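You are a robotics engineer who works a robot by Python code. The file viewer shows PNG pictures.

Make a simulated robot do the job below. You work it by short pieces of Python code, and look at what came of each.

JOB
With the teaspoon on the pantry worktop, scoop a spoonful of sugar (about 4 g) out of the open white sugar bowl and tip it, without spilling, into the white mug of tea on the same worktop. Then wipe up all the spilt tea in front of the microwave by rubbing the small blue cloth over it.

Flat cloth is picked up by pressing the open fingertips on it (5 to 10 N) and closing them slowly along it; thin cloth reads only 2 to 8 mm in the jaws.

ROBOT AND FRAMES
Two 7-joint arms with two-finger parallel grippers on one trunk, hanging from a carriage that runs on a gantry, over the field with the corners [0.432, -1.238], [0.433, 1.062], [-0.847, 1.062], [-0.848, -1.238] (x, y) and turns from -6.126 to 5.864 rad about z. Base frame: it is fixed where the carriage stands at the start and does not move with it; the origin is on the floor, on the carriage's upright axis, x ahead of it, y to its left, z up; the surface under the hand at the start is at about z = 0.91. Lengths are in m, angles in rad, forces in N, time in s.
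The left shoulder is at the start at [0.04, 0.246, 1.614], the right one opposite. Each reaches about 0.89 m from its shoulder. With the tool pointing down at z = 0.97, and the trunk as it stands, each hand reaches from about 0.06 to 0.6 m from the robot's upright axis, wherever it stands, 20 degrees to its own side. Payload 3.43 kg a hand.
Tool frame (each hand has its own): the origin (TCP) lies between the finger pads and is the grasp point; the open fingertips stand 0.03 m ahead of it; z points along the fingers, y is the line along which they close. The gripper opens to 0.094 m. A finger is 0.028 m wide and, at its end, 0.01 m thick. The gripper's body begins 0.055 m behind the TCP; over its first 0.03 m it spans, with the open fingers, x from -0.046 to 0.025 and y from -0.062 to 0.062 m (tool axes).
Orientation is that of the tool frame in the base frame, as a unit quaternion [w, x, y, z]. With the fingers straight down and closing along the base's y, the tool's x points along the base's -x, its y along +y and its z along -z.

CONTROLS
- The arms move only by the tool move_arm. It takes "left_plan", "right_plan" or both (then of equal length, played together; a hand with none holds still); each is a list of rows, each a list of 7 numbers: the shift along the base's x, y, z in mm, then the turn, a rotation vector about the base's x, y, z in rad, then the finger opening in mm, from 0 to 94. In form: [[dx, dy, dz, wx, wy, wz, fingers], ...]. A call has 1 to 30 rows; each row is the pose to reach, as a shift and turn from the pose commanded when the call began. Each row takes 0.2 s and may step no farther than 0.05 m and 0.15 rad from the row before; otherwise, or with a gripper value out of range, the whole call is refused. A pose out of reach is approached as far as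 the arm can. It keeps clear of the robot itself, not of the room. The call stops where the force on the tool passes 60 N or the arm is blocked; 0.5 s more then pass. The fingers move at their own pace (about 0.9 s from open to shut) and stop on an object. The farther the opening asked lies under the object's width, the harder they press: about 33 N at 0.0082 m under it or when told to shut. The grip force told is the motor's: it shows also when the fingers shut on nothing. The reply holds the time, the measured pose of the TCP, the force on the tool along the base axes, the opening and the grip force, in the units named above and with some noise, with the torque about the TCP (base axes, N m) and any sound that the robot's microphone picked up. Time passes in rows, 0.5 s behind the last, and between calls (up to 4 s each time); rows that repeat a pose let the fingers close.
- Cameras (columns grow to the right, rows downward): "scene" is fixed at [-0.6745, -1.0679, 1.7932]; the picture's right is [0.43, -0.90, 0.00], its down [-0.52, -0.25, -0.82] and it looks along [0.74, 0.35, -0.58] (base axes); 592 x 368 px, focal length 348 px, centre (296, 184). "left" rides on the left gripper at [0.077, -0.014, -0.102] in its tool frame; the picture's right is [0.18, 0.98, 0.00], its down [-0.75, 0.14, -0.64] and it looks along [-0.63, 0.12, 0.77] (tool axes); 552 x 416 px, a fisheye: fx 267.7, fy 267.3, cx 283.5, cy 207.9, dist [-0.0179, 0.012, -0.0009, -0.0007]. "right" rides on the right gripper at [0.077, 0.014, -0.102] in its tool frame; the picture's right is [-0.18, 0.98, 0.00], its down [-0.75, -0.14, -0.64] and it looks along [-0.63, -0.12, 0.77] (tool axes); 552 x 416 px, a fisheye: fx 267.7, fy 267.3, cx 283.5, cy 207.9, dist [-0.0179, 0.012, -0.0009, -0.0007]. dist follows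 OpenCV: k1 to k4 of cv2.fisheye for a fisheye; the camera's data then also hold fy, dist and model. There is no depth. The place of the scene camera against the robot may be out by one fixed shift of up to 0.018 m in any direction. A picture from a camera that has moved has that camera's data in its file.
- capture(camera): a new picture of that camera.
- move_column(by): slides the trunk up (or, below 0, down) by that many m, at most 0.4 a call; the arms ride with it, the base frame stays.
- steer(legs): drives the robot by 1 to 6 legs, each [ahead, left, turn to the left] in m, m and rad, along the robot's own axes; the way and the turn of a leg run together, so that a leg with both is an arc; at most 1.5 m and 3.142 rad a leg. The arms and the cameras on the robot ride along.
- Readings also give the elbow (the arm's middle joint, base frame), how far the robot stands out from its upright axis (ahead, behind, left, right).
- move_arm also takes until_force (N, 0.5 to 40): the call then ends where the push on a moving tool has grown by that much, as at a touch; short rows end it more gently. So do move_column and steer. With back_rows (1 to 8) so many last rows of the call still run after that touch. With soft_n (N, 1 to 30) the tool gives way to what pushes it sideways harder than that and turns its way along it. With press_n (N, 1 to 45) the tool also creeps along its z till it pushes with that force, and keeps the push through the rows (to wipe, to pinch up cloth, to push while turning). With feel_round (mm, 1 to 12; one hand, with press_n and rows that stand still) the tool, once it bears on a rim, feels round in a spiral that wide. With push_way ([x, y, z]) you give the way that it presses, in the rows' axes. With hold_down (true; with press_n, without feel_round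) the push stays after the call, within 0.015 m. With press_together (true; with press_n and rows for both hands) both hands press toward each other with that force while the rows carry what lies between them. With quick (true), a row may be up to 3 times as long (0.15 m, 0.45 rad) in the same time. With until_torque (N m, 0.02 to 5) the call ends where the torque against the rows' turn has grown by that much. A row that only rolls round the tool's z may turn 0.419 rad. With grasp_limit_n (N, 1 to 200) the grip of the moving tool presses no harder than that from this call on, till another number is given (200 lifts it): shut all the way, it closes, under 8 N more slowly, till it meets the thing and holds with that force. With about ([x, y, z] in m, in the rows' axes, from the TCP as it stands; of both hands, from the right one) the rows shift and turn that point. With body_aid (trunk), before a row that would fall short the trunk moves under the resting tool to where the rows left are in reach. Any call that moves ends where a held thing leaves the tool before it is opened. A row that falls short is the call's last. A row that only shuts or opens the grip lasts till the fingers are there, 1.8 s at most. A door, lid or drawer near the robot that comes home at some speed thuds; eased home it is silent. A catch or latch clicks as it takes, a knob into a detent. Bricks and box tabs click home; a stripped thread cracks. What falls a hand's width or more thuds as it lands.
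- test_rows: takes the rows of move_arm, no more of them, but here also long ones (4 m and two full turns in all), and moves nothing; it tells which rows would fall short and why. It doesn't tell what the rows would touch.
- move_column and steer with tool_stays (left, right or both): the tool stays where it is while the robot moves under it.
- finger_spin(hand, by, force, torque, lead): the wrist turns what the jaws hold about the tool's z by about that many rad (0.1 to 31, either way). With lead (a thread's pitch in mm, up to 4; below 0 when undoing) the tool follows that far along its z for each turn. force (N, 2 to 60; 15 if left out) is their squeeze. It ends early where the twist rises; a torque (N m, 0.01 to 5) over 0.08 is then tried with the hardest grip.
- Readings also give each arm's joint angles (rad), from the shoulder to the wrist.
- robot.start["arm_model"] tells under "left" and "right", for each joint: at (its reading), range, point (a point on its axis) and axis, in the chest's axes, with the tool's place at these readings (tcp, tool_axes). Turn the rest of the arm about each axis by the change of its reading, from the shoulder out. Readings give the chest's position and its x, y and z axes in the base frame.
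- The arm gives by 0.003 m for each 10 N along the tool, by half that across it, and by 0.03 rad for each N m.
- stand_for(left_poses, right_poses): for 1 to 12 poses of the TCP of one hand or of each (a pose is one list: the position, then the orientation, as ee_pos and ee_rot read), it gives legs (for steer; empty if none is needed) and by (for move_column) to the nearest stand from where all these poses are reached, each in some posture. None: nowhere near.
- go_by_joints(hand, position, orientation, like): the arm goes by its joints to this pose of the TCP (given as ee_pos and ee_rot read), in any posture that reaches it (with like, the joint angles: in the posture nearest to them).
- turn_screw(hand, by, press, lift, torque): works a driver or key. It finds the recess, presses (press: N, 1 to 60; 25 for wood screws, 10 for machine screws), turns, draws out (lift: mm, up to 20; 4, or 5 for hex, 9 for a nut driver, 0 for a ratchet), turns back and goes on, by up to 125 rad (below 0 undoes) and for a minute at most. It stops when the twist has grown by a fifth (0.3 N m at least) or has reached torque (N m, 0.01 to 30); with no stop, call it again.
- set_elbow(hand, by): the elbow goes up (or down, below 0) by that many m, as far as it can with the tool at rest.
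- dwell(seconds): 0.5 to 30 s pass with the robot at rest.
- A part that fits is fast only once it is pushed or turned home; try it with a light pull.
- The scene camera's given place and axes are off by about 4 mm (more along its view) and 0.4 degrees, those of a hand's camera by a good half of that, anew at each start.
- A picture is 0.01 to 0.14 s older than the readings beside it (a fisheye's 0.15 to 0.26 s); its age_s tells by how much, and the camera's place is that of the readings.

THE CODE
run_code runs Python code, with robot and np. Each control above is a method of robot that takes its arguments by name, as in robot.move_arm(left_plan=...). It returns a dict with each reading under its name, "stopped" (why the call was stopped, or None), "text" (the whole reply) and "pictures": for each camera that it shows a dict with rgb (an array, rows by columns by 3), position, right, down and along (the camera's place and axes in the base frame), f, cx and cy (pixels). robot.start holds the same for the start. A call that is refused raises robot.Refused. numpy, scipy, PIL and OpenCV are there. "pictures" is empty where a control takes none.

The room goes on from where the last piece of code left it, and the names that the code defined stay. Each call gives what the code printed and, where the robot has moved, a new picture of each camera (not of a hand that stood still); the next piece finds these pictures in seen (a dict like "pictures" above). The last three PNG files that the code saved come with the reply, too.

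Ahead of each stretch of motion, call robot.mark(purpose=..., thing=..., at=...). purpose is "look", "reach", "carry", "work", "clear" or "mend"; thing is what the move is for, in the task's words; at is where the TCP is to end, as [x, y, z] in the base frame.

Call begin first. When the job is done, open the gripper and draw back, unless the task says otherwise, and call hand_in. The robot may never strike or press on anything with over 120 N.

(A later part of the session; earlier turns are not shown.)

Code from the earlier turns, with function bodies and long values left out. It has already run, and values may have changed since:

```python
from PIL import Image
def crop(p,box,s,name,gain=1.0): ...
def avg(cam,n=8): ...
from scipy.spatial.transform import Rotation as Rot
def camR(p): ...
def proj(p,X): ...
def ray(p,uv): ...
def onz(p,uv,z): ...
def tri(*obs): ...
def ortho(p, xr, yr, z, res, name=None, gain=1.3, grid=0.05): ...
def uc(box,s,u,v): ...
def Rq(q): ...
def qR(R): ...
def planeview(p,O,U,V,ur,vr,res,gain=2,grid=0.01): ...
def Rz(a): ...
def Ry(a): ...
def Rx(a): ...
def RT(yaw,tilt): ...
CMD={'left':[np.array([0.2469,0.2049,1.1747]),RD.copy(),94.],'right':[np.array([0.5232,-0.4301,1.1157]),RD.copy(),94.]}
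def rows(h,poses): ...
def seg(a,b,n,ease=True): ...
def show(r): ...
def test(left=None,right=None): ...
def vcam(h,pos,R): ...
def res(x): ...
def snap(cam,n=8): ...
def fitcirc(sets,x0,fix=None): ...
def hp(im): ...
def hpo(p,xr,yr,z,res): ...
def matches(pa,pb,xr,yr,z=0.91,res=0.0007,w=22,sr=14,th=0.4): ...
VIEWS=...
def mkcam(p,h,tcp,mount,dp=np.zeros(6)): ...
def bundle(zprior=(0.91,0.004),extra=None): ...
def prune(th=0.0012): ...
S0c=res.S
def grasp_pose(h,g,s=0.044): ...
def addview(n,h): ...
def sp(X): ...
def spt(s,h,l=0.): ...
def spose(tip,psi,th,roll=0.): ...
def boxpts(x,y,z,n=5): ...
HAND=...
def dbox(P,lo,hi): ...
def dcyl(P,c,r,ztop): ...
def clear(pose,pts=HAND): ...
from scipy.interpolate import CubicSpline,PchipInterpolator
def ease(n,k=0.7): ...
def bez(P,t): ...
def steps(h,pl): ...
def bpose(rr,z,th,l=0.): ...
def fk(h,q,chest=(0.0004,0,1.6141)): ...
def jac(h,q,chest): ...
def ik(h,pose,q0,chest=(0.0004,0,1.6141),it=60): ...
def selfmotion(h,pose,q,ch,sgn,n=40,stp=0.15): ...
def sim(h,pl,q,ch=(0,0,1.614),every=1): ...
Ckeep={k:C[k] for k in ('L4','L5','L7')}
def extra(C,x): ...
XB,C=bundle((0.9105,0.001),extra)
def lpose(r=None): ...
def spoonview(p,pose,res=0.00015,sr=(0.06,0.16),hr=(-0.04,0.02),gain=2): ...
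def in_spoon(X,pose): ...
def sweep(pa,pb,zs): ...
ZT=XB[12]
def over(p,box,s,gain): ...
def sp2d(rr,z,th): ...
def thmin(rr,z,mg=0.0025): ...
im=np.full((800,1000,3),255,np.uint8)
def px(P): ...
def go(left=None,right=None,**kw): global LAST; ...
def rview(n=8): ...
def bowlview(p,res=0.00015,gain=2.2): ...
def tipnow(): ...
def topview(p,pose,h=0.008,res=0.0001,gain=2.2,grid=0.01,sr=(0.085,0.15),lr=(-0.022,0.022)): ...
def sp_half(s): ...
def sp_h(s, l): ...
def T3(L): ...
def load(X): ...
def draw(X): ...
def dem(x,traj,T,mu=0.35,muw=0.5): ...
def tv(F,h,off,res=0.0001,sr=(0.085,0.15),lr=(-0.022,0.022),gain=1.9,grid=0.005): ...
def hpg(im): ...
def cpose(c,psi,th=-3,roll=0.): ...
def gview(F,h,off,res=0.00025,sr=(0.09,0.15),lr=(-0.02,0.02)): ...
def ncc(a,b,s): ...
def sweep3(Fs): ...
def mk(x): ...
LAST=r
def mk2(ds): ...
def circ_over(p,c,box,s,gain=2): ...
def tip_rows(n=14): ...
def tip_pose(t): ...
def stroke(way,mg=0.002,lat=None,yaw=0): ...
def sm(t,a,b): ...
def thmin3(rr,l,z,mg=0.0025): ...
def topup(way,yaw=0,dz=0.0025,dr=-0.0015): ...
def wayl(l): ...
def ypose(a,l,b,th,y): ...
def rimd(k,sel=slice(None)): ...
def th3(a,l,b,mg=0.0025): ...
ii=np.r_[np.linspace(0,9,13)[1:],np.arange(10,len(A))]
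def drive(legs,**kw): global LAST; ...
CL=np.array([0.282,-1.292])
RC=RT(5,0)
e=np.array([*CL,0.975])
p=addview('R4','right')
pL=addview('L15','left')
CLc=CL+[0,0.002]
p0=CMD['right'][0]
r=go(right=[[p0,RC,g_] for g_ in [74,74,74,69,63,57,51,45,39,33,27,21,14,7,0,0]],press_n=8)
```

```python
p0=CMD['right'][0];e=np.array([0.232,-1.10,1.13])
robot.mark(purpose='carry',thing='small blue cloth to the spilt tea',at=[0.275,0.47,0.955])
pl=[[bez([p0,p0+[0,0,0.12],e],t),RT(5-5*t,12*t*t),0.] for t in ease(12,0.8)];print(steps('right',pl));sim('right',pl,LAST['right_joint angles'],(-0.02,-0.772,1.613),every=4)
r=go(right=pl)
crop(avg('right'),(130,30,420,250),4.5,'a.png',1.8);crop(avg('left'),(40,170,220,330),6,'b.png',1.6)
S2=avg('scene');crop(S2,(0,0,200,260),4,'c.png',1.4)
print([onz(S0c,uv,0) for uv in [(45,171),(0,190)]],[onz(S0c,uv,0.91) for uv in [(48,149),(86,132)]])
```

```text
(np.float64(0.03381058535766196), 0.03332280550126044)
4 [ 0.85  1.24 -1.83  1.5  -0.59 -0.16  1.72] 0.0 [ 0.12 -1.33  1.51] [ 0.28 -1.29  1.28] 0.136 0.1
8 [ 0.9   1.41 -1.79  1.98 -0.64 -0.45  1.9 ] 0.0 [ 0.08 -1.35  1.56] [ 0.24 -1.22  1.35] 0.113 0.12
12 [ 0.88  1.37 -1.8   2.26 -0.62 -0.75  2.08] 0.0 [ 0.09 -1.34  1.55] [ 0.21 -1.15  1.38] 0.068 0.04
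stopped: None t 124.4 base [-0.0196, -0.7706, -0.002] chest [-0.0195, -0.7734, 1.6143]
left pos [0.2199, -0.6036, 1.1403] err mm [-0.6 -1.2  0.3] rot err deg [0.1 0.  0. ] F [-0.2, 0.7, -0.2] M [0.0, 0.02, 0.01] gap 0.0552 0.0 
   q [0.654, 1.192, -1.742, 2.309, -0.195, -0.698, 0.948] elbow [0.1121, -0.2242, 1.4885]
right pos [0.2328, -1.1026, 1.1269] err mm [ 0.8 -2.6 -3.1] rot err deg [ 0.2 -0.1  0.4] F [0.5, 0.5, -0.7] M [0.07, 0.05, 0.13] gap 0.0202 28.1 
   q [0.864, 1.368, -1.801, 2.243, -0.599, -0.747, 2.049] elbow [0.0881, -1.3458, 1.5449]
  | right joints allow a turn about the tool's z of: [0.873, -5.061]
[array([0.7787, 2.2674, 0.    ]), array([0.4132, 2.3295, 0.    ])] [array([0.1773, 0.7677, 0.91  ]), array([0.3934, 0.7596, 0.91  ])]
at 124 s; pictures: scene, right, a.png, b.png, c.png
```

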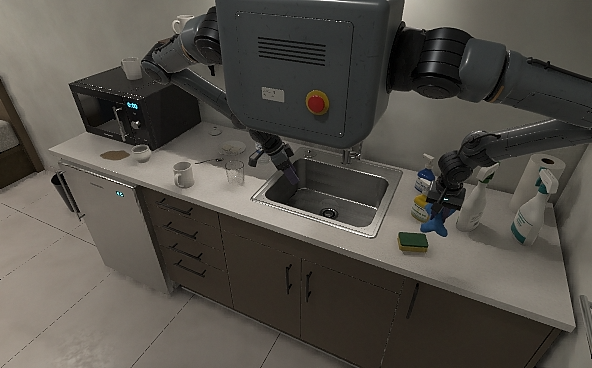

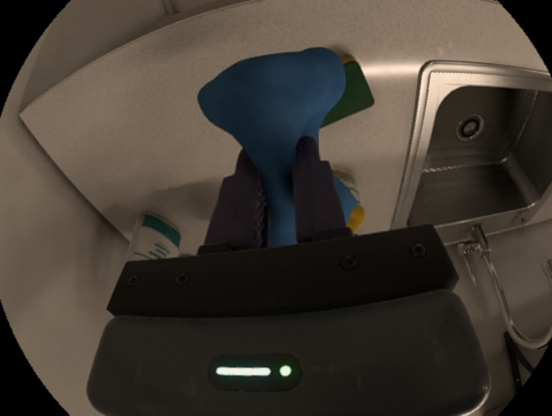

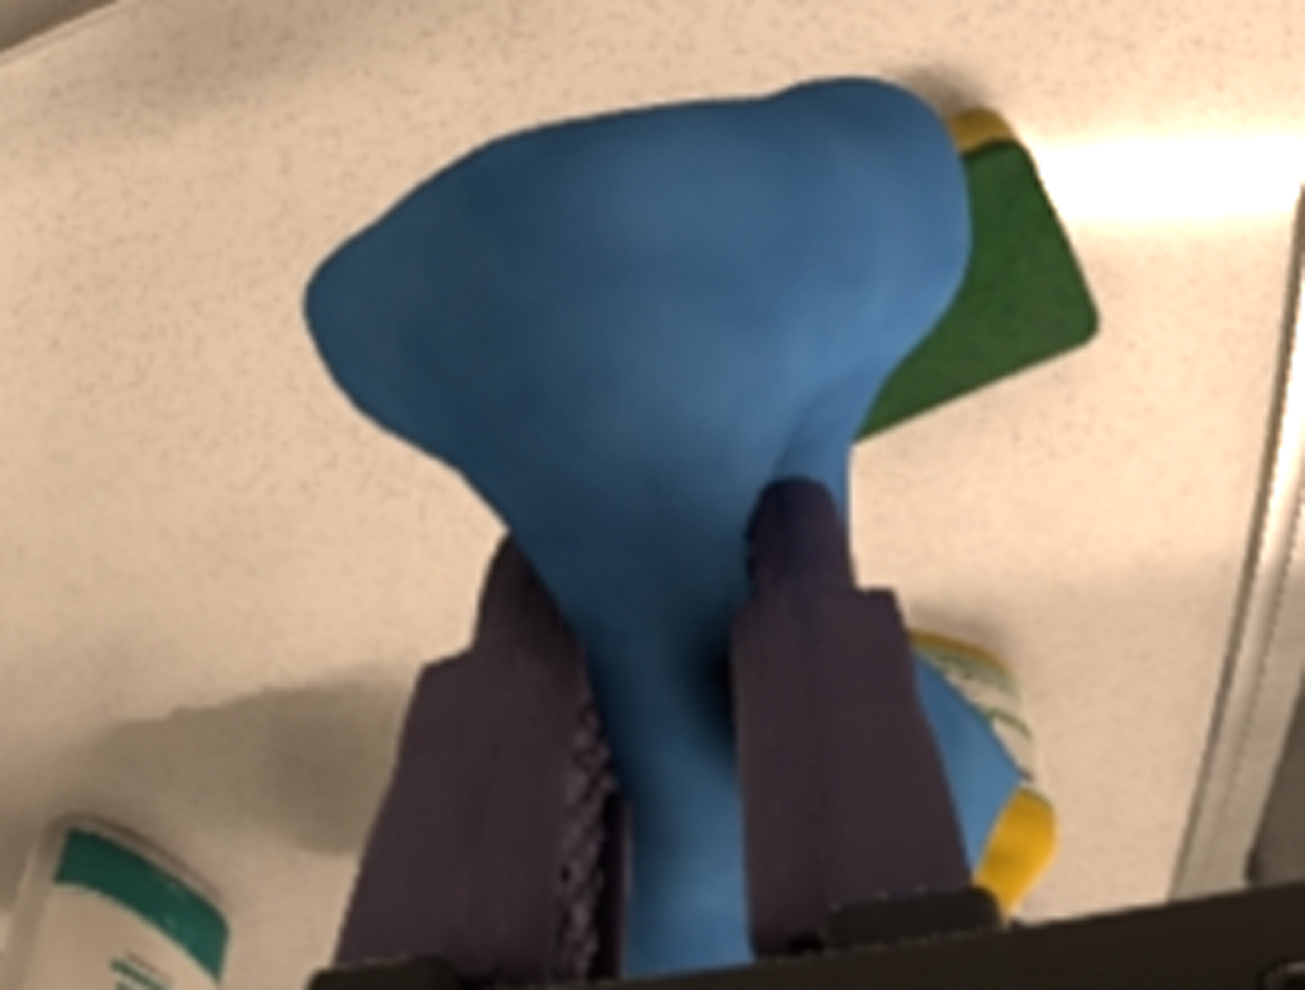

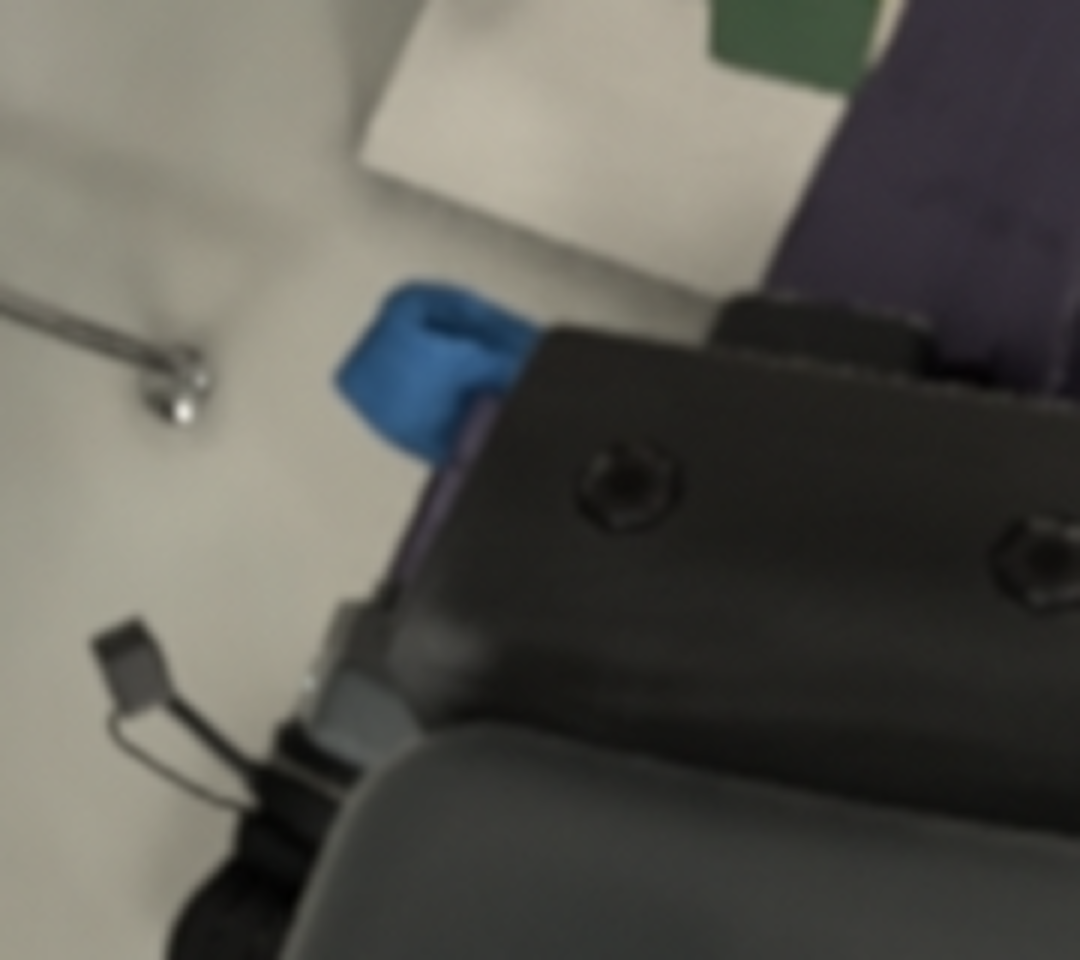

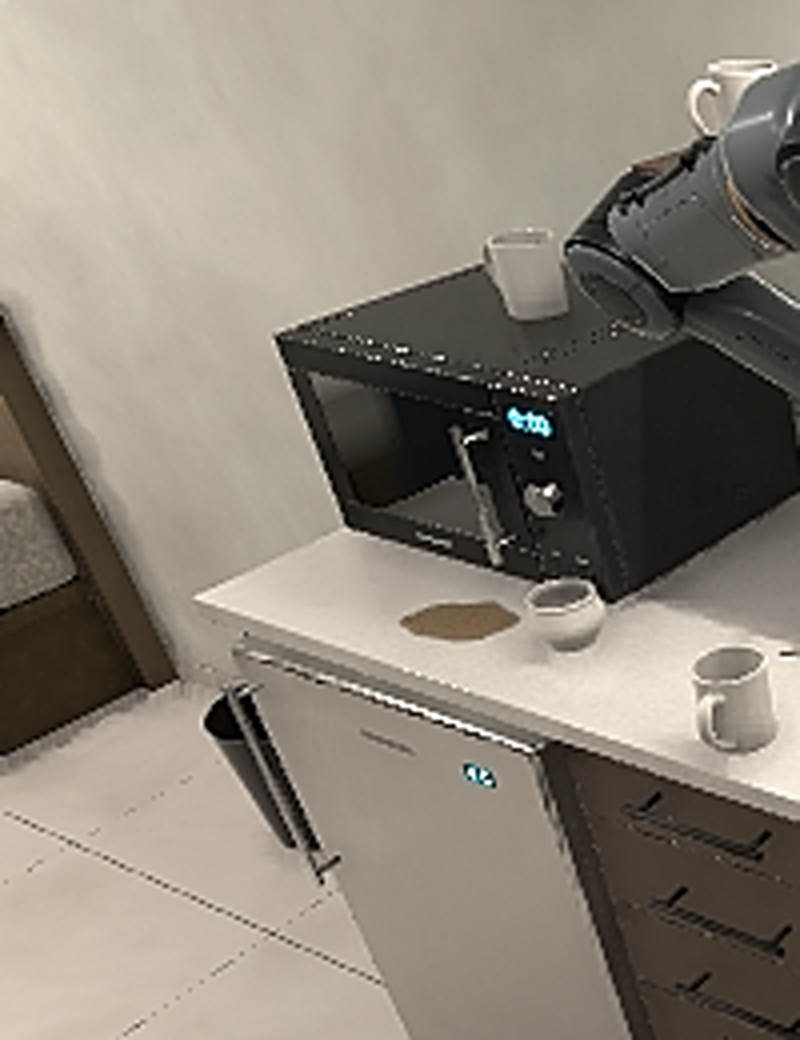

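```python
r=drive([[-0.02,1.5,0]])
p=addview('R5','right');VIEWS.pop('R5');pL=addview('L16','left');VIEWS.pop('L16')
Image.fromarray(np.hstack([ortho(q,(0.15,0.42),(0.22,0.58),ZT,0.0005,gain=1.6) for q in (Ckeep['L12'],p)])).save('a.png')
crop(pL,(0,0,552,300),2.5,'b.png',1.6)
# spill outline
im=ortho(Ckeep['L12'],(0.15,0.42),(0.22,0.58),ZT,0.001,gain=1,grid=0).astype(float);mk_=(im[...,0]/(im[...,2]+1)>1.55)&(im[...,0]>45)
ii,jj=np.nonzero(mk_);SPILL=np.c_[0.42-ii*0.001,0.58-jj*0.001];print(SPILL.min(0),SPILL.max(0),len(SPILL))
print('handle bottom',tri((Ckeep['L9'],(528.5,160)),(Ckeep['L12'],(404,207))),'top',tri((Ckeep['L9'],(516,335)),(Ckeep['L12'],(493,341))))
```

```text
Traceback (most recent call last):
  File "code64", line 2, in <module>
    r=drive([[-0.02,1.5,0]])
  File "code59", line 8, in drive
    b0_=np.array(LAST['robot x, y, heading']);r=robot.steer(legs=legs,**kw);LAST=r;b1_=np.array(r['robot x, y, heading']);R=Rz(np.degrees(b1_[2]-b0_[2]))
                                                ~~~~~~~~~~~^^^^^^^^^^^^^^^^
Refused: leg 1 is longer than a leg can be; nothing moved
at 124 s; pictures: scene
```

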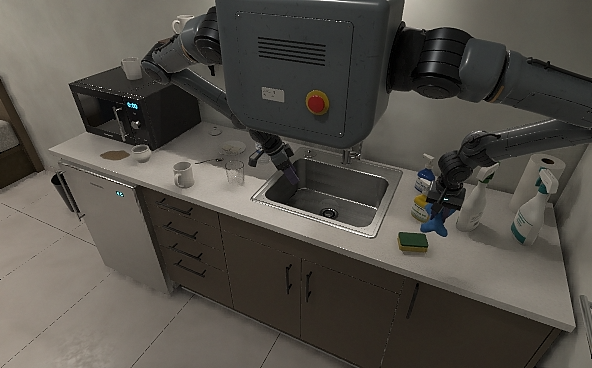

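```python
r=drive([[-0.02,1.495,0]])
p=addview('R5','right');VIEWS.pop('R5');pL=addview('L16','left');VIEWS.pop('L16')
Image.fromarray(np.hstack([ortho(q,(0.15,0.42),(0.22,0.58),ZT,0.0005,gain=1.6) for q in (Ckeep['L12'],p)])).save('a.png')
crop(pL,(0,0,552,300),2.5,'b.png',1.6)
im=ortho(Ckeep['L12'],(0.15,0.42),(0.22,0.58),ZT,0.001,gain=1,grid=0).astype(float);mk_=(im[...,0]/(im[...,2]+1)>1.55)&(im[...,0]>45)
ii,jj=np.nonzero(mk_);SPILL=np.c_[0.42-ii*0.001,0.58-jj*0.001];print(SPILL.min(0),SPILL.max(0),len(SPILL))
print('handle bottom',tri((Ckeep['L9'],(528.5,160)),(Ckeep['L12'],(404,207))),'top',tri((Ckeep['L9'],(516,335)),(Ckeep['L12'],(493,341))))
```

```text
stopped: None t 131.9 base [-0.0388, 0.7276, -0.003] chest [-0.037, 0.7291, 1.6146]
left pos [0.2031, 0.8986, 1.1396] err mm [ 1.7  3.  -0.4] rot err deg [-0.  -0.1  0. ] F [-0.4, -1.0, 0.2] M [0.0, 0.01, 0.01] gap 0.0552 0.0 
   q [0.654, 1.192, -1.742, 2.309, -0.195, -0.698, 0.948] elbow [0.0926, 1.277, 1.4869]
right pos [0.2161, 0.3996, 1.1276] err mm [ 3.6  1.7 -2.4] rot err deg [ 0.1 -0.1  0.4] F [-0.1, -0.6, -0.6] M [0.03, 0.02, 0.13] gap 0.0198 28.1 
   q [0.864, 1.368, -1.801, 2.241, -0.599, -0.745, 2.047] elbow [0.0709, 0.1566, 1.5452]
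[0.286, 0.094, 0.619, 0.645]
[0.238 0.353] [0.325 0.478] 7590
handle bottom (array([0.3373, 0.3913, 0.9693]), [array([0.1, 0. ]), array([-0.1,  0.1])]) top (array([0.3293, 0.3851, 1.1505]), [array([-1.3, -0.6]), array([ 2.3, -1. ])])
at 132 s; pictures: scene, right, left, a.png, b.png
```

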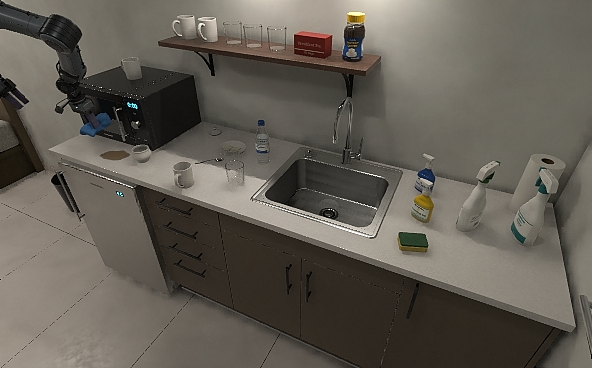

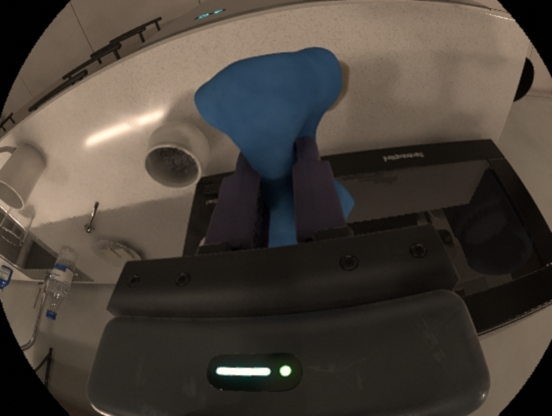

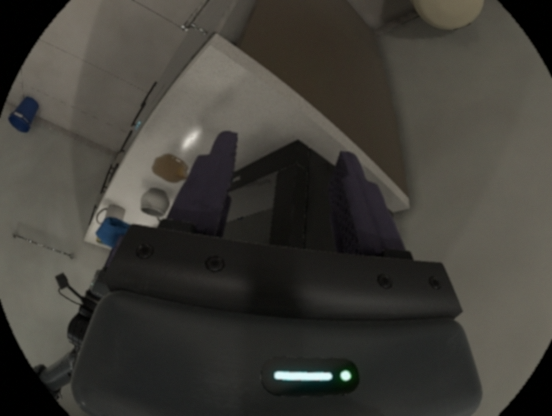

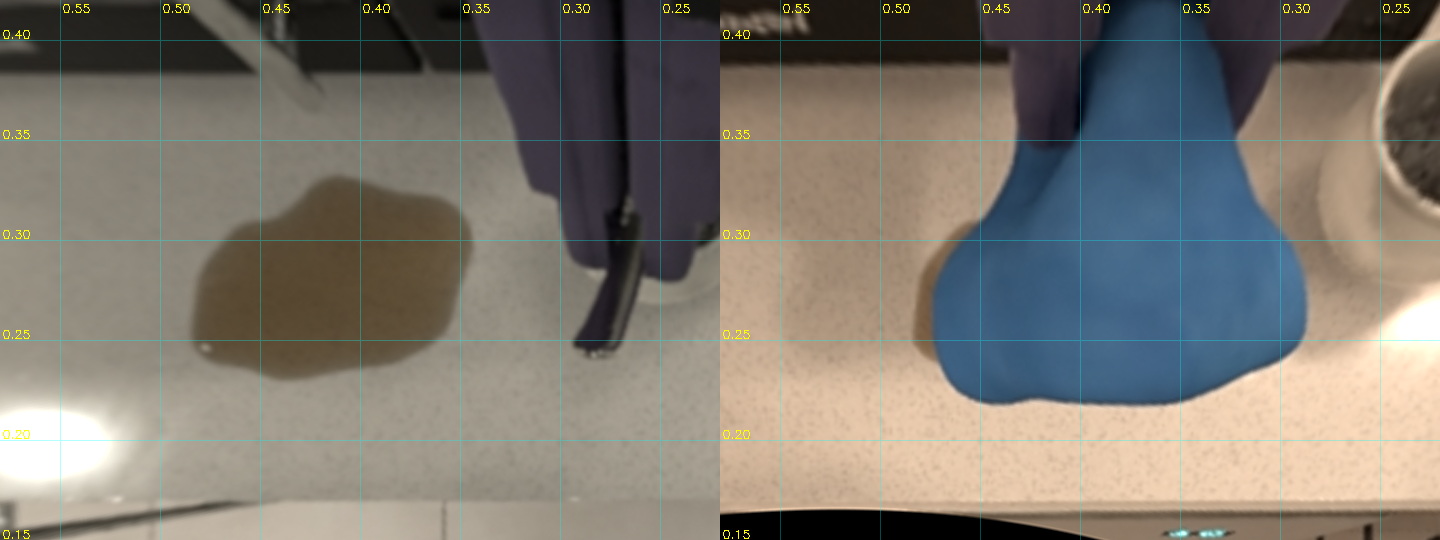

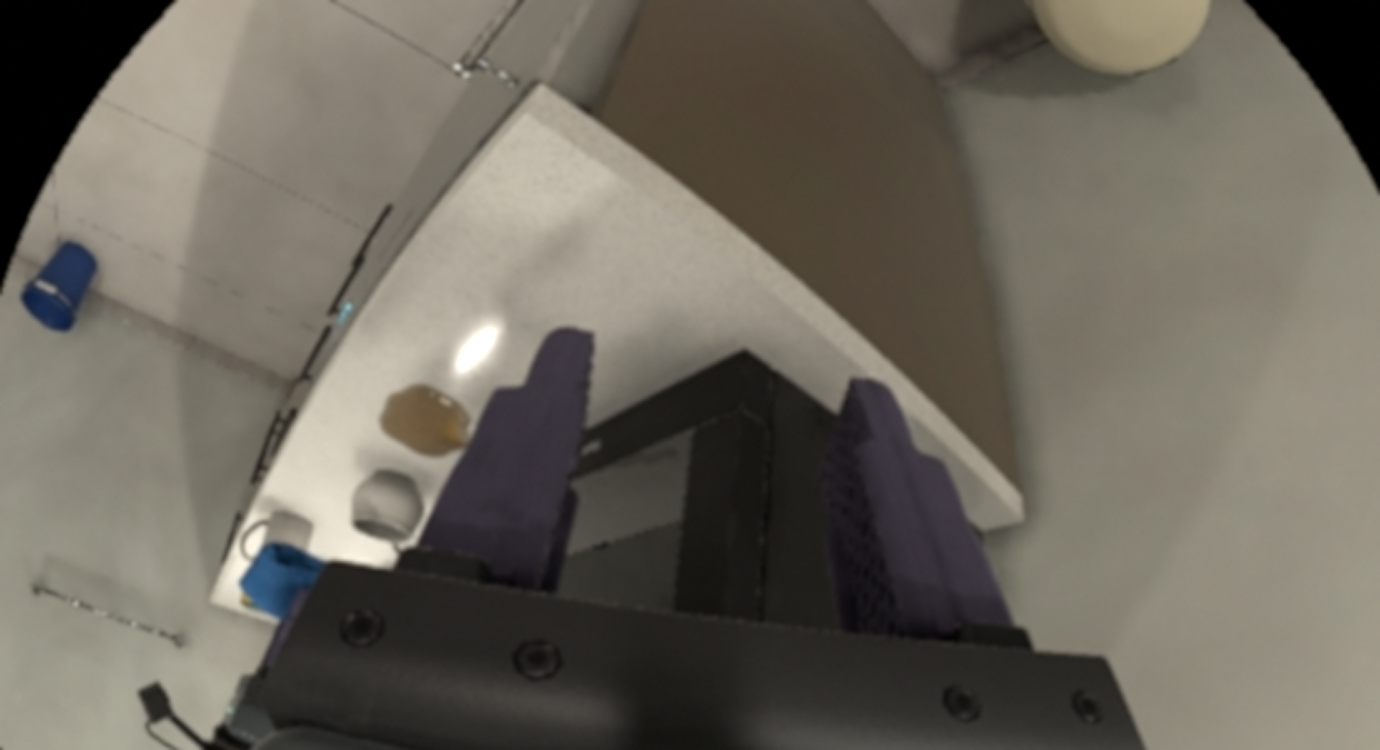

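```python
CMD['right'][0]=CMD['right'][0]+[0.003,0.001,-0.002]
def wpose(x,y,h,tilt=5,yaw=0):
    R=RT(yaw,tilt);return [np.array([x,y,ZT+h])-R@[0,0,0.029],R,0.]
HANDR=np.vstack([HAND*[1,-1,1],boxpts((-0.016,0.016),(-0.028,0.028),(-0.055,0.029))])
p0=CMD['right'][0];e=wpose(0.276,0.35,0.035);R0_=CMD['right'][1]
pl=[[bez([p0,p0+[0.01,-0.03,-0.08],e[0]+[-0.012,0,0.02],e[0]],t),Rot.from_rotvec(t*Rot.from_matrix(e[1]@R0_.T).as_rotvec()).as_matrix()@R0_,0.] for t in ease(9)]
wp=[wpose(0.276,y,0.012) for y in np.linspace(0.35,0.53,7)]
print(np.min([clear(k,HANDR) for k in pl+wp],0));sim('right',pl+wp,LAST['right_joint angles'],LAST['chest position'],every=3)
robot.mark(purpose='carry',thing='small blue cloth onto the spilt tea',at=[float(x) for x in wp[0][0]])
r=go(right=pl)
if not r['stopped']:
    r=go(right=[wpose(0.276,0.35,h) for h in (0.03,0.025,0.021,0.018,0.016,0.014,0.012,0.010,0.008,0.006,0.004)],until_force=4)
crop(avg('right'),(60,0,500,260),3,'a.png',1.8);crop(avg('left'),(100,120,220,250),7,'b.png',1.5);crop(avg('scene'),(60,80,180,190),8,'c.png',1.4)
```

```text
[ 62.  35.  18.  28. 331.]
3 [ 0.81  1.28 -1.83  2.02 -0.49 -0.64  1.96] 0.0 [0.09 0.17 1.52] [0.2  0.33 1.32] 0.092 0.1
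6 [ 0.78  1.11 -1.84  1.71 -0.47 -0.48  1.93] 0.0 [0.12 0.19 1.48] [0.24 0.32 1.26] 0.124 0.09
9 [ 0.78  1.03 -1.83  1.57 -0.5  -0.41  1.94] 0.0 [0.14 0.21 1.47] [0.26 0.32 1.24] 0.137 0.02
12 [ 0.74  0.89 -1.83  1.53 -0.51 -0.49  2.01] 0.0 [0.16 0.24 1.43] [0.27 0.38 1.21] 0.131 0.05
15 [ 0.73  0.72 -1.79  1.54 -0.61 -0.62  2.15] 0.0 [0.18 0.28 1.41] [0.28 0.46 1.21] 0.119 0.06
16 [ 0.72  0.66 -1.78  1.53 -0.65 -0.66  2.19] 0.0 [0.19 0.3  1.4 ] [0.28 0.49 1.2 ] 0.117 0.06
stopped: None t 134.1 base [-0.0388, 0.7278, -0.003] chest [-0.0371, 0.7294, 1.6141]
left pos [0.203, 0.8991, 1.1396] err mm [ 1.6  3.5 -0.4] rot err deg [ 0.1 -0.1 -0.1] F [-0.3, 0.1, -0.4] M [0.0, -0.01, -0.02] gap 0.0552 0.2 
   q [0.653, 1.192, -1.744, 2.307, -0.194, -0.698, 0.948] elbow [0.0926, 1.277, 1.4869]
right pos [0.2735, 0.3517, 0.9734] err mm [ 0.   1.7 -1.1] rot err deg [ 0.2 -0.4  0.5] F [-0.4, -0.4, 0.4] M [0.01, -0.02, 0.08] gap 0.0198 27.6 
   q [0.77, 1.028, -1.826, 1.566, -0.494, -0.407, 1.92] elbow [0.1382, 0.2068, 1.4637]
  | right joints allow a turn about the tool's z of: [1.222, -5.236]
stopped: stopped in row 6 (right hand): the force on the tool changed by as much as was asked; the commanded pose now lies on the row's line, as far along as the tool got t 135.8 base [-0.0388, 0.7278, -0.003] chest [-0.037, 0.7293, 1.614]
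left pos [0.2031, 0.899, 1.1395] err mm [ 1.7  3.4 -0.5] rot err deg [ 0.1 -0.1 -0.1] F [0.3, 0.8, -0.9] M [0.03, 0.01, -0.02] gap 0.0552 0.1 
   q [0.653, 1.192, -1.744, 2.307, -0.194, -0.696, 0.948] elbow [0.0926, 1.277, 1.4869]
right pos [0.2742, 0.3511, 0.9579] err mm [ 0.7  1.1 -0. ] rot err deg [ 0.2 -0.4  0.5] F [0.8, 0.2, 1.9] M [0.03, 0.0, 0.07] gap 0.0198 27.8 
   q [0.744, 0.993, -1.822, 1.51, -0.469, -0.389, 1.904] elbow [0.1365, 0.2162, 1.4534]
  | right joints allow a turn about the tool's z of: [1.222, -5.236]
  | stopped in row 6 (right hand): the force on the tool changed by as much as was asked; the commanded pose now lies on the row's line, as far along as the tool got
at 136 s; pictures: scene, right, a.png, b.png, c.png
```

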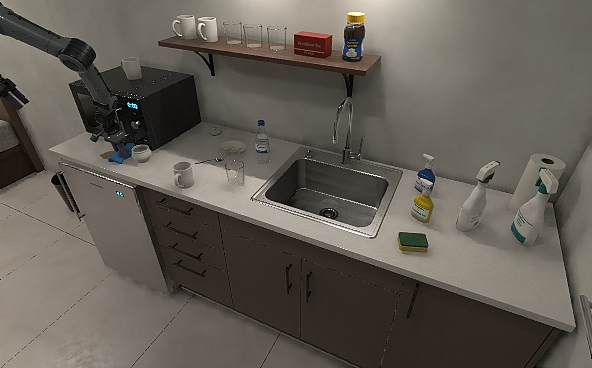

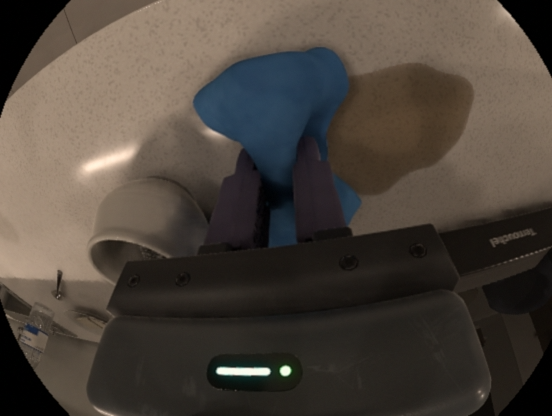

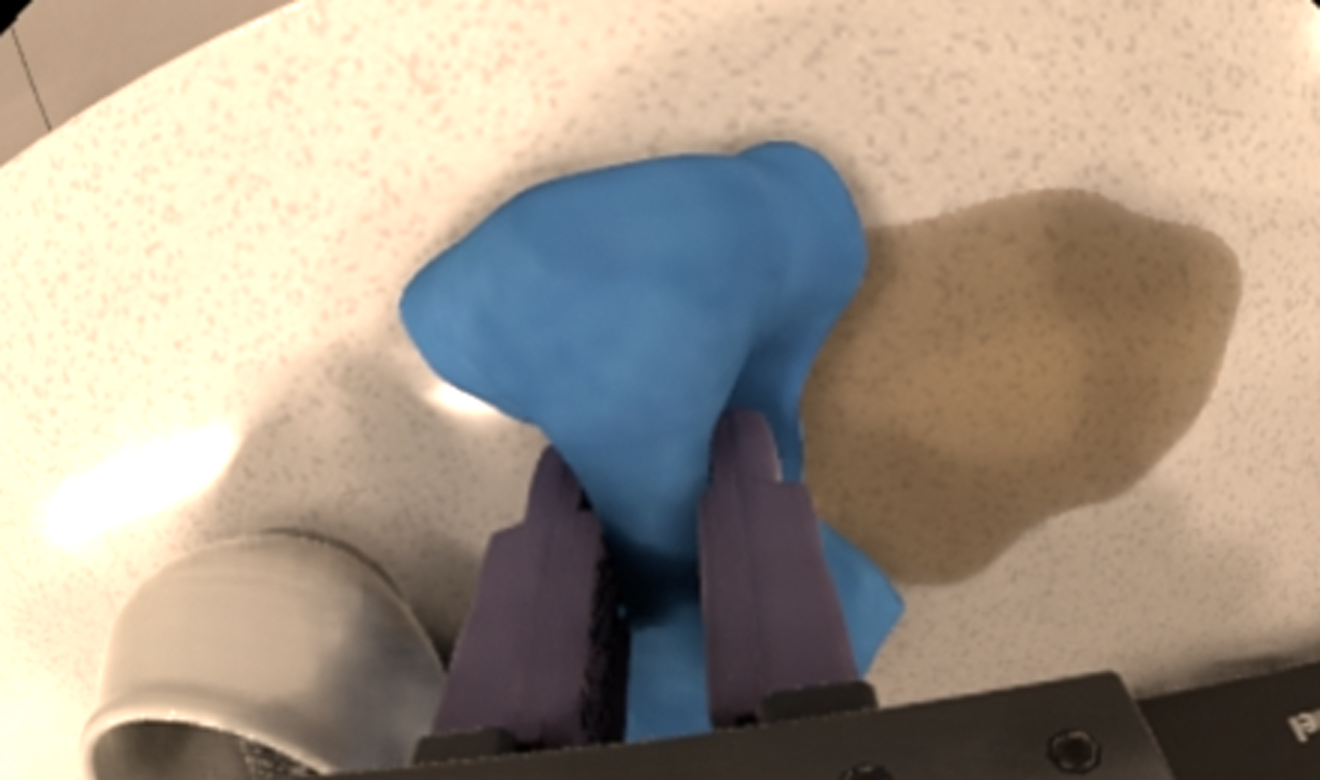

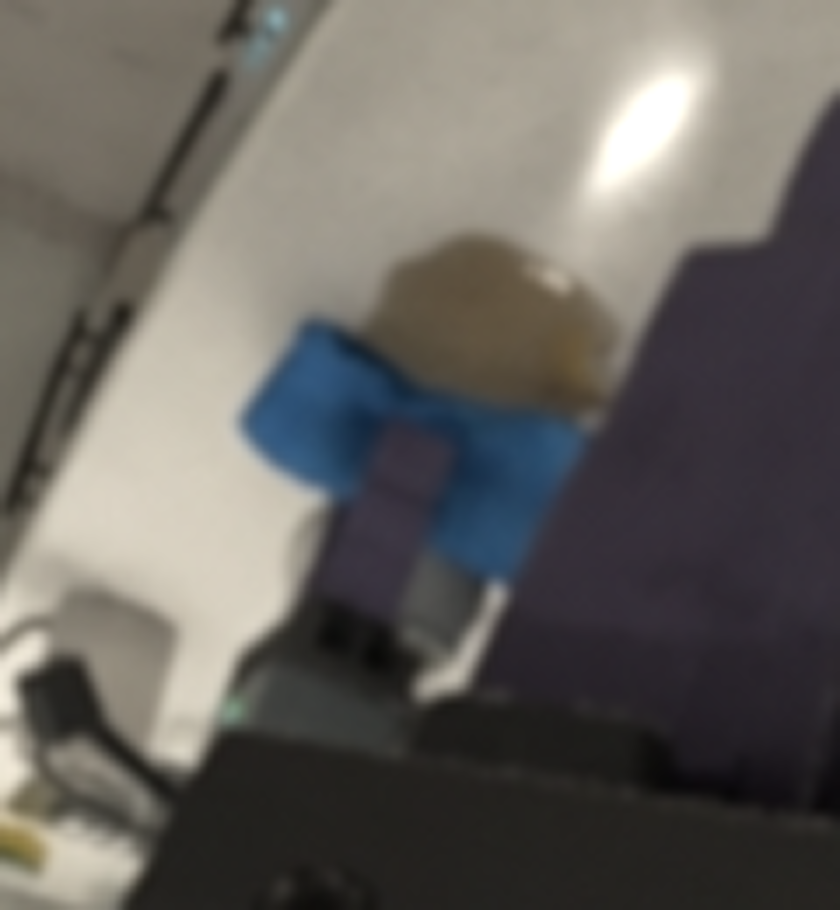

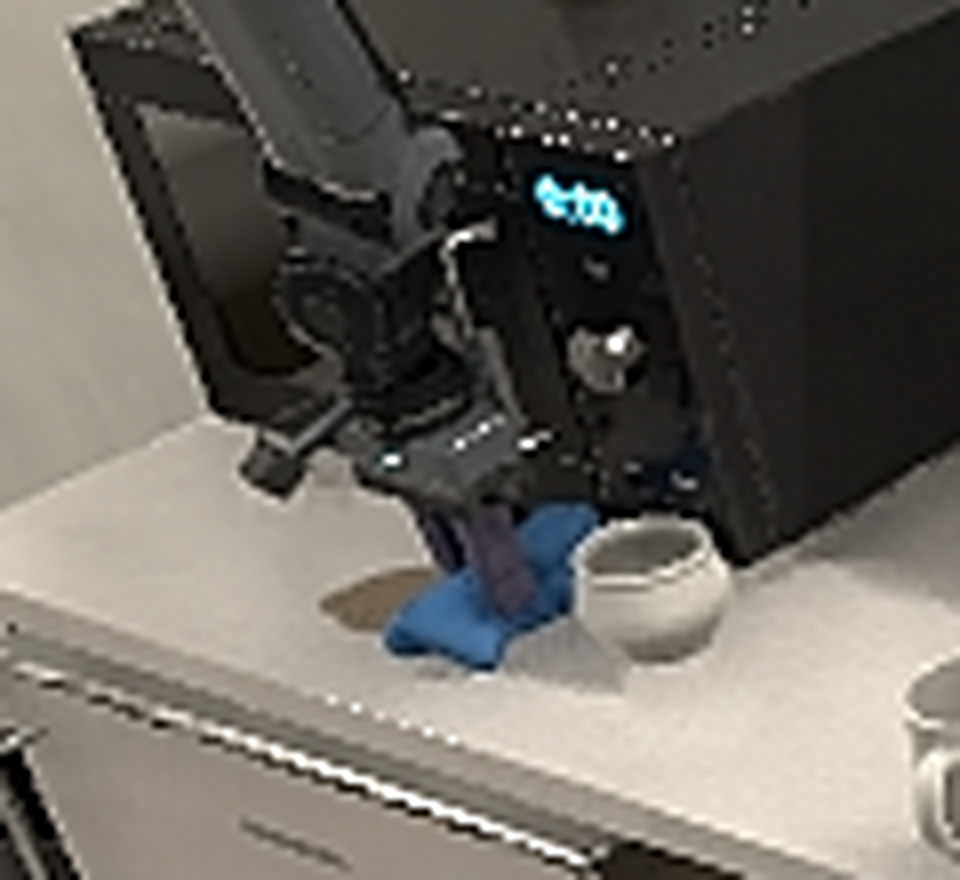

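```python
def hnow(): return (CMD['right'][0]+CMD['right'][1]@[0,0,0.029])
def rub(pts,tilt,press=8,yaw=0):
    h=hnow()[2]-ZT
    pl=[wpose(q[0],q[1],h,q[2] if len(q)>2 else tilt,q[3] if len(q)>3 else yaw) for q in pts]
    print('clear',np.min([clear(k,HANDR) for k in pl],0),steps('right',pl))
    assert np.min([clear(k,HANDR) for k in pl])>=9
    r=go(right=pl,press_n=press,push_way=[0,0,-1])
    CMD['right'][0]=np.array([*CMD['right'][0][:2],r['right_ee_pos'][2]]);return r
def spillview(n,name='a.png'):
    p=addview(n,'right');VIEWS.pop(n);ortho(p,(0.16,0.40),(0.24,0.62),ZT,0.0003,name,gain=1.7);return p
robot.mark(purpose='work',thing='wipe the spilt tea with the small blue cloth',at=[0.274,0.54,0.953])
r=rub([(0.276,0.35,4),(0.276,0.35,3)]+[(0.276,0.35+0.19*t) for t in ease(22,0.3)],3)
p=spillview('R6');crop(avg('left'),(100,100,220,230),7,'b.png',1.5);crop(avg('scene'),(60,80,180,190),8,'c.png',1.4)
```

```text
clear [ 59.  33.  15.  28. 331.] (np.float64(0.009921111945905337), 0.017453292519943295)
stopped: None t 141.1 base [-0.0388, 0.7278, -0.003] chest [-0.0369, 0.728, 1.615]
left pos [0.2034, 0.8982, 1.1395] err mm [ 2.   2.6 -0.5] rot err deg [-0.1 -0.2 -0.1] F [0.0, 0.2, -1.0] M [0.0, -0.03, -0.02] gap 0.0552 0.0 
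   q [0.653, 1.192, -1.744, 2.307, -0.194, -0.696, 0.948] elbow [0.0926, 1.277, 1.4869]
right pos [0.2756, 0.5389, 0.9534] err mm [ 1.1 -1.1 -4.6] rot err deg [-0.3 -0.1  0.2] F [0.1, -4.2, 8.3] M [-0.15, -0.03, 0.05] gap 0.0197 28.0 
   q [0.682, 0.632, -1.681, 1.499, -0.74, -0.665, 2.176] elbow [0.1834, 0.308, 1.3873]
  | right joints allow a turn about the tool's z of: [3.316, -5.76]
at 141 s; pictures: scene, right, a.png, b.png, c.png
```

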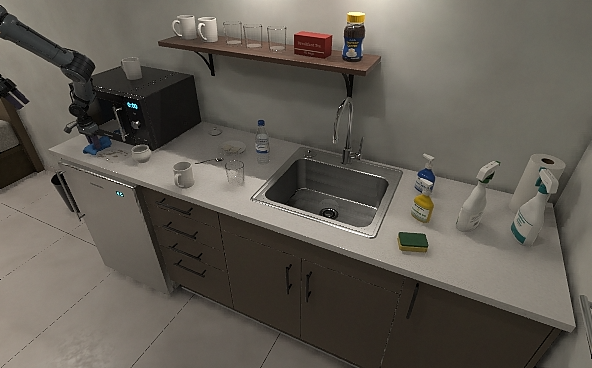

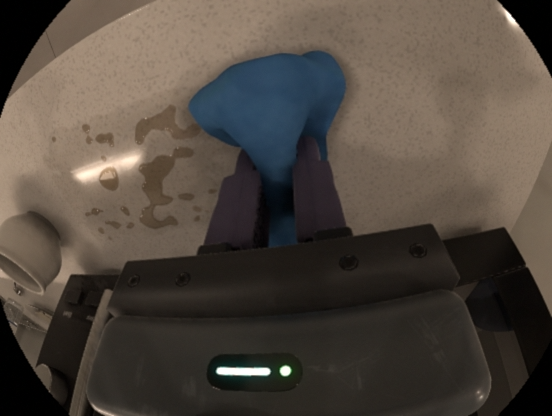

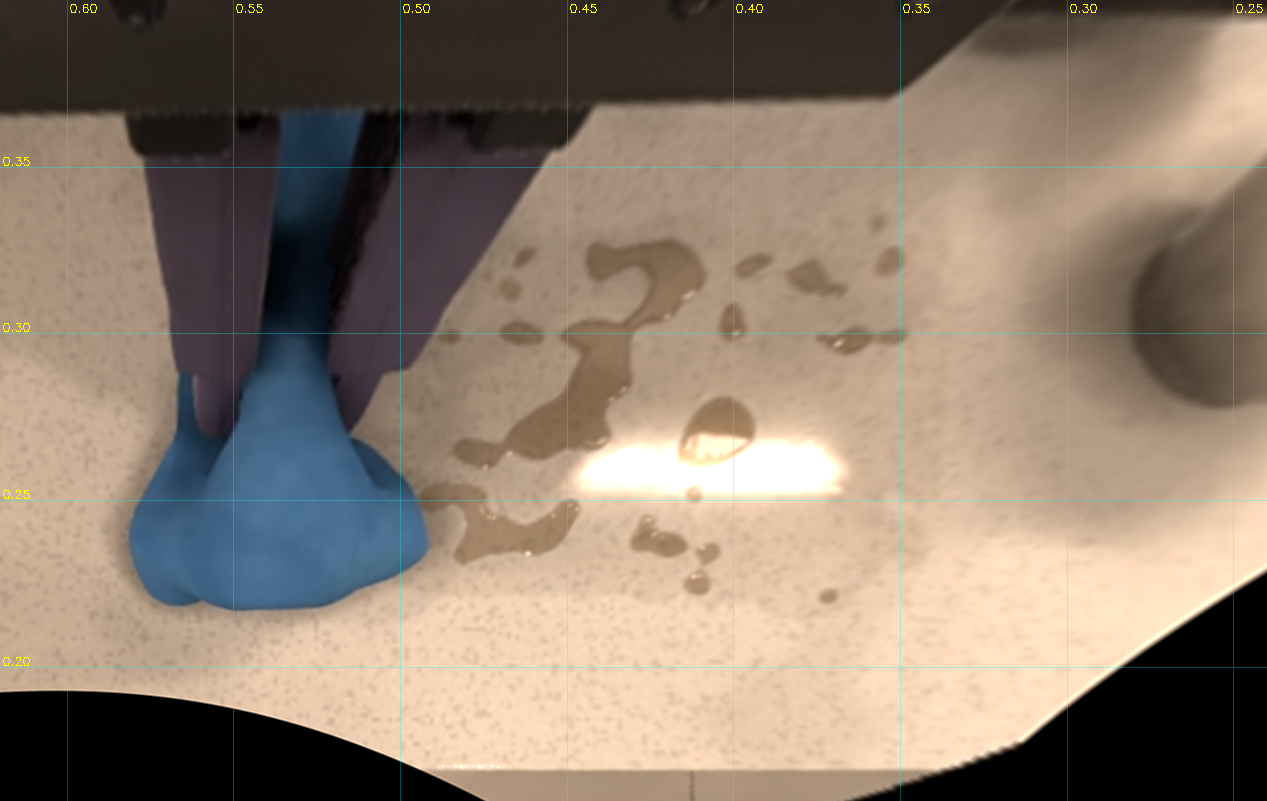

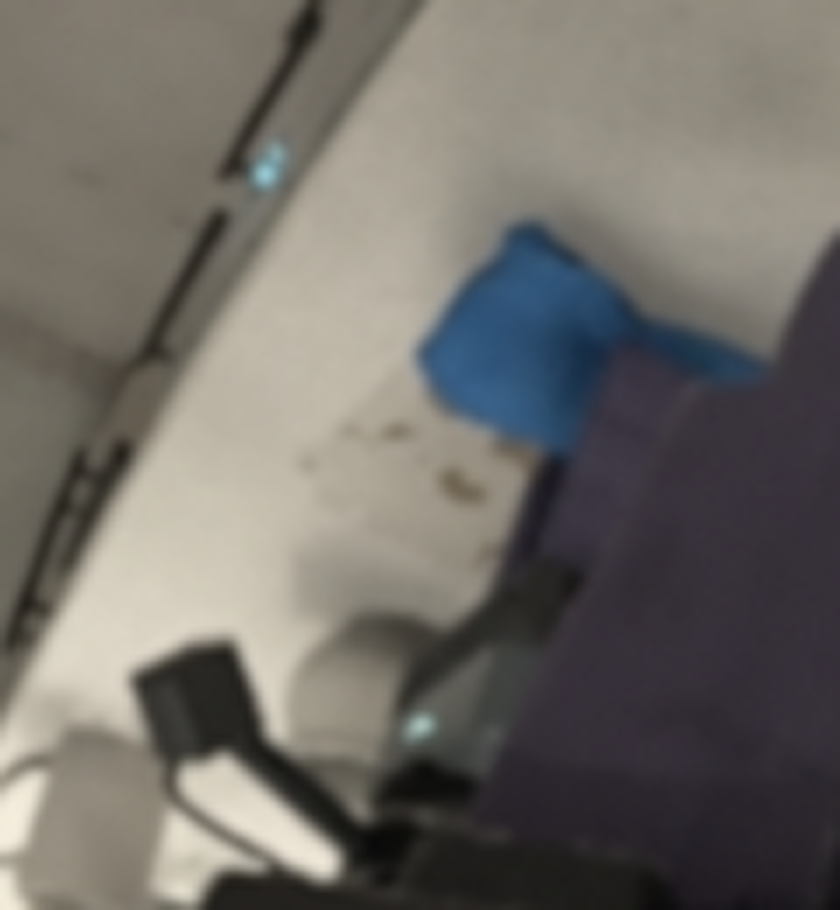

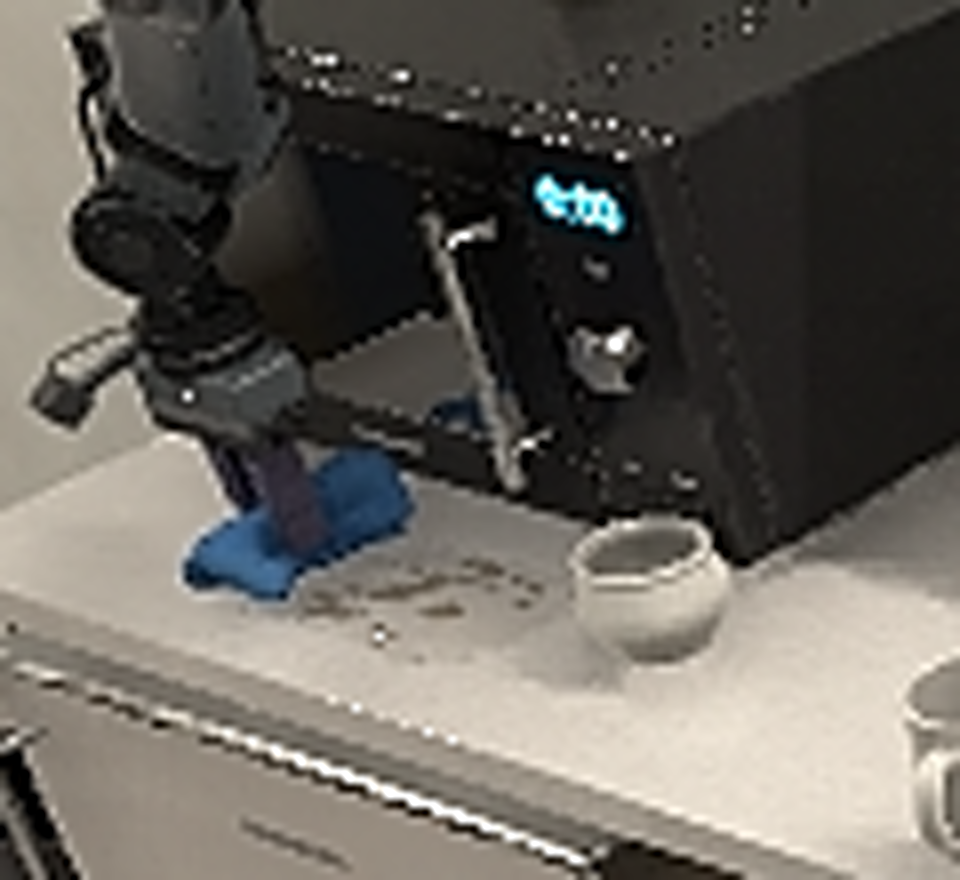

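```python
def path(W,n):
    W=np.array(W,float);d=np.r_[0,np.cumsum(np.linalg.norm(np.diff(W[:,:2],axis=0),axis=1))]
    return list(PchipInterpolator(d,W)(ease(n,0.25)*d[-1]))
robot.mark(purpose='work',thing='wipe the spilt tea with the small blue cloth',at=[0.275,0.575,0.953])
r=rub(path([(0.276,0.54,3),(0.262,0.515,1),(0.26,0.45,0),(0.26,0.36,0),(0.266,0.342,1),(0.277,0.338,3)],24),0)
if not r['stopped']:
    pa=spillview('R7','b.png')
    r=rub(path([(0.277,0.338,3),(0.284,0.35,6),(0.284,0.44,6),(0.286,0.48,4),(0.28,0.54,2),(0.276,0.58,2)],27),0)
p=spillview('R8');crop(avg('scene'),(60,80,180,190),8,'c.png',1.4)
```

```text
clear [ 58.  32.  17.  16. 319.] (np.float64(0.0101297575667042), 0.024227950852939134)
stopped: None t 146.7 base [-0.0388, 0.7278, -0.003] chest [-0.0372, 0.7284, 1.615]
left pos [0.2028, 0.8989, 1.1395] err mm [ 1.4  3.3 -0.5] rot err deg [-0.1 -0.2  0. ] F [0.5, -0.8, -0.1] M [0.01, -0.03, 0.02] gap 0.0552 0.1 
   q [0.653, 1.192, -1.744, 2.307, -0.194, -0.696, 0.948] elbow [0.0926, 1.277, 1.4869]
right pos [0.2756, 0.3407, 0.954] err mm [0.1 2.7 0.6] rot err deg [0.3 0.3 0.5] F [-4.0, 1.6, 8.2] M [0.1, 0.19, 0.03] gap 0.0195 27.8 
   q [0.641, 0.991, -1.646, 1.447, -0.571, -0.361, 1.838] elbow [0.1264, 0.216, 1.4447]
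  | right joints allow a turn about the tool's z of: [3.84, -5.236]
clear [ 51.  31.  12.  21. 325.] (np.float64(0.01022946395301271), 0.03400734859910992)
stopped: None t 152.5 base [-0.0388, 0.7278, -0.003] chest [-0.0368, 0.7281, 1.615]
left pos [0.2035, 0.8984, 1.1396] err mm [ 2.1  2.8 -0.4] rot err deg [-0.1 -0.2  0. ] F [0.4, -0.9, -0.2] M [-0.02, 0.02, -0.03] gap 0.0552 0.0 
   q [0.653, 1.192, -1.744, 2.307, -0.194, -0.698, 0.948] elbow [0.0926, 1.277, 1.4869]
right pos [0.2771, 0.5782, 0.9542] err mm [ 2.1 -1.8  0.2] rot err deg [-0.6 -0.3  0.3] F [0.8, -3.8, 9.2] M [-0.11, -0.02, 0.01] gap 0.0195 27.8 
   q [0.572, 0.543, -1.497, 1.445, -0.833, -0.754, 2.128] elbow [0.1702, 0.3326, 1.3591]
  | right joints allow a turn about the tool's z of: [3.316, -5.76]
at 153 s; pictures: scene, right, b.png, a.png, c.png
```

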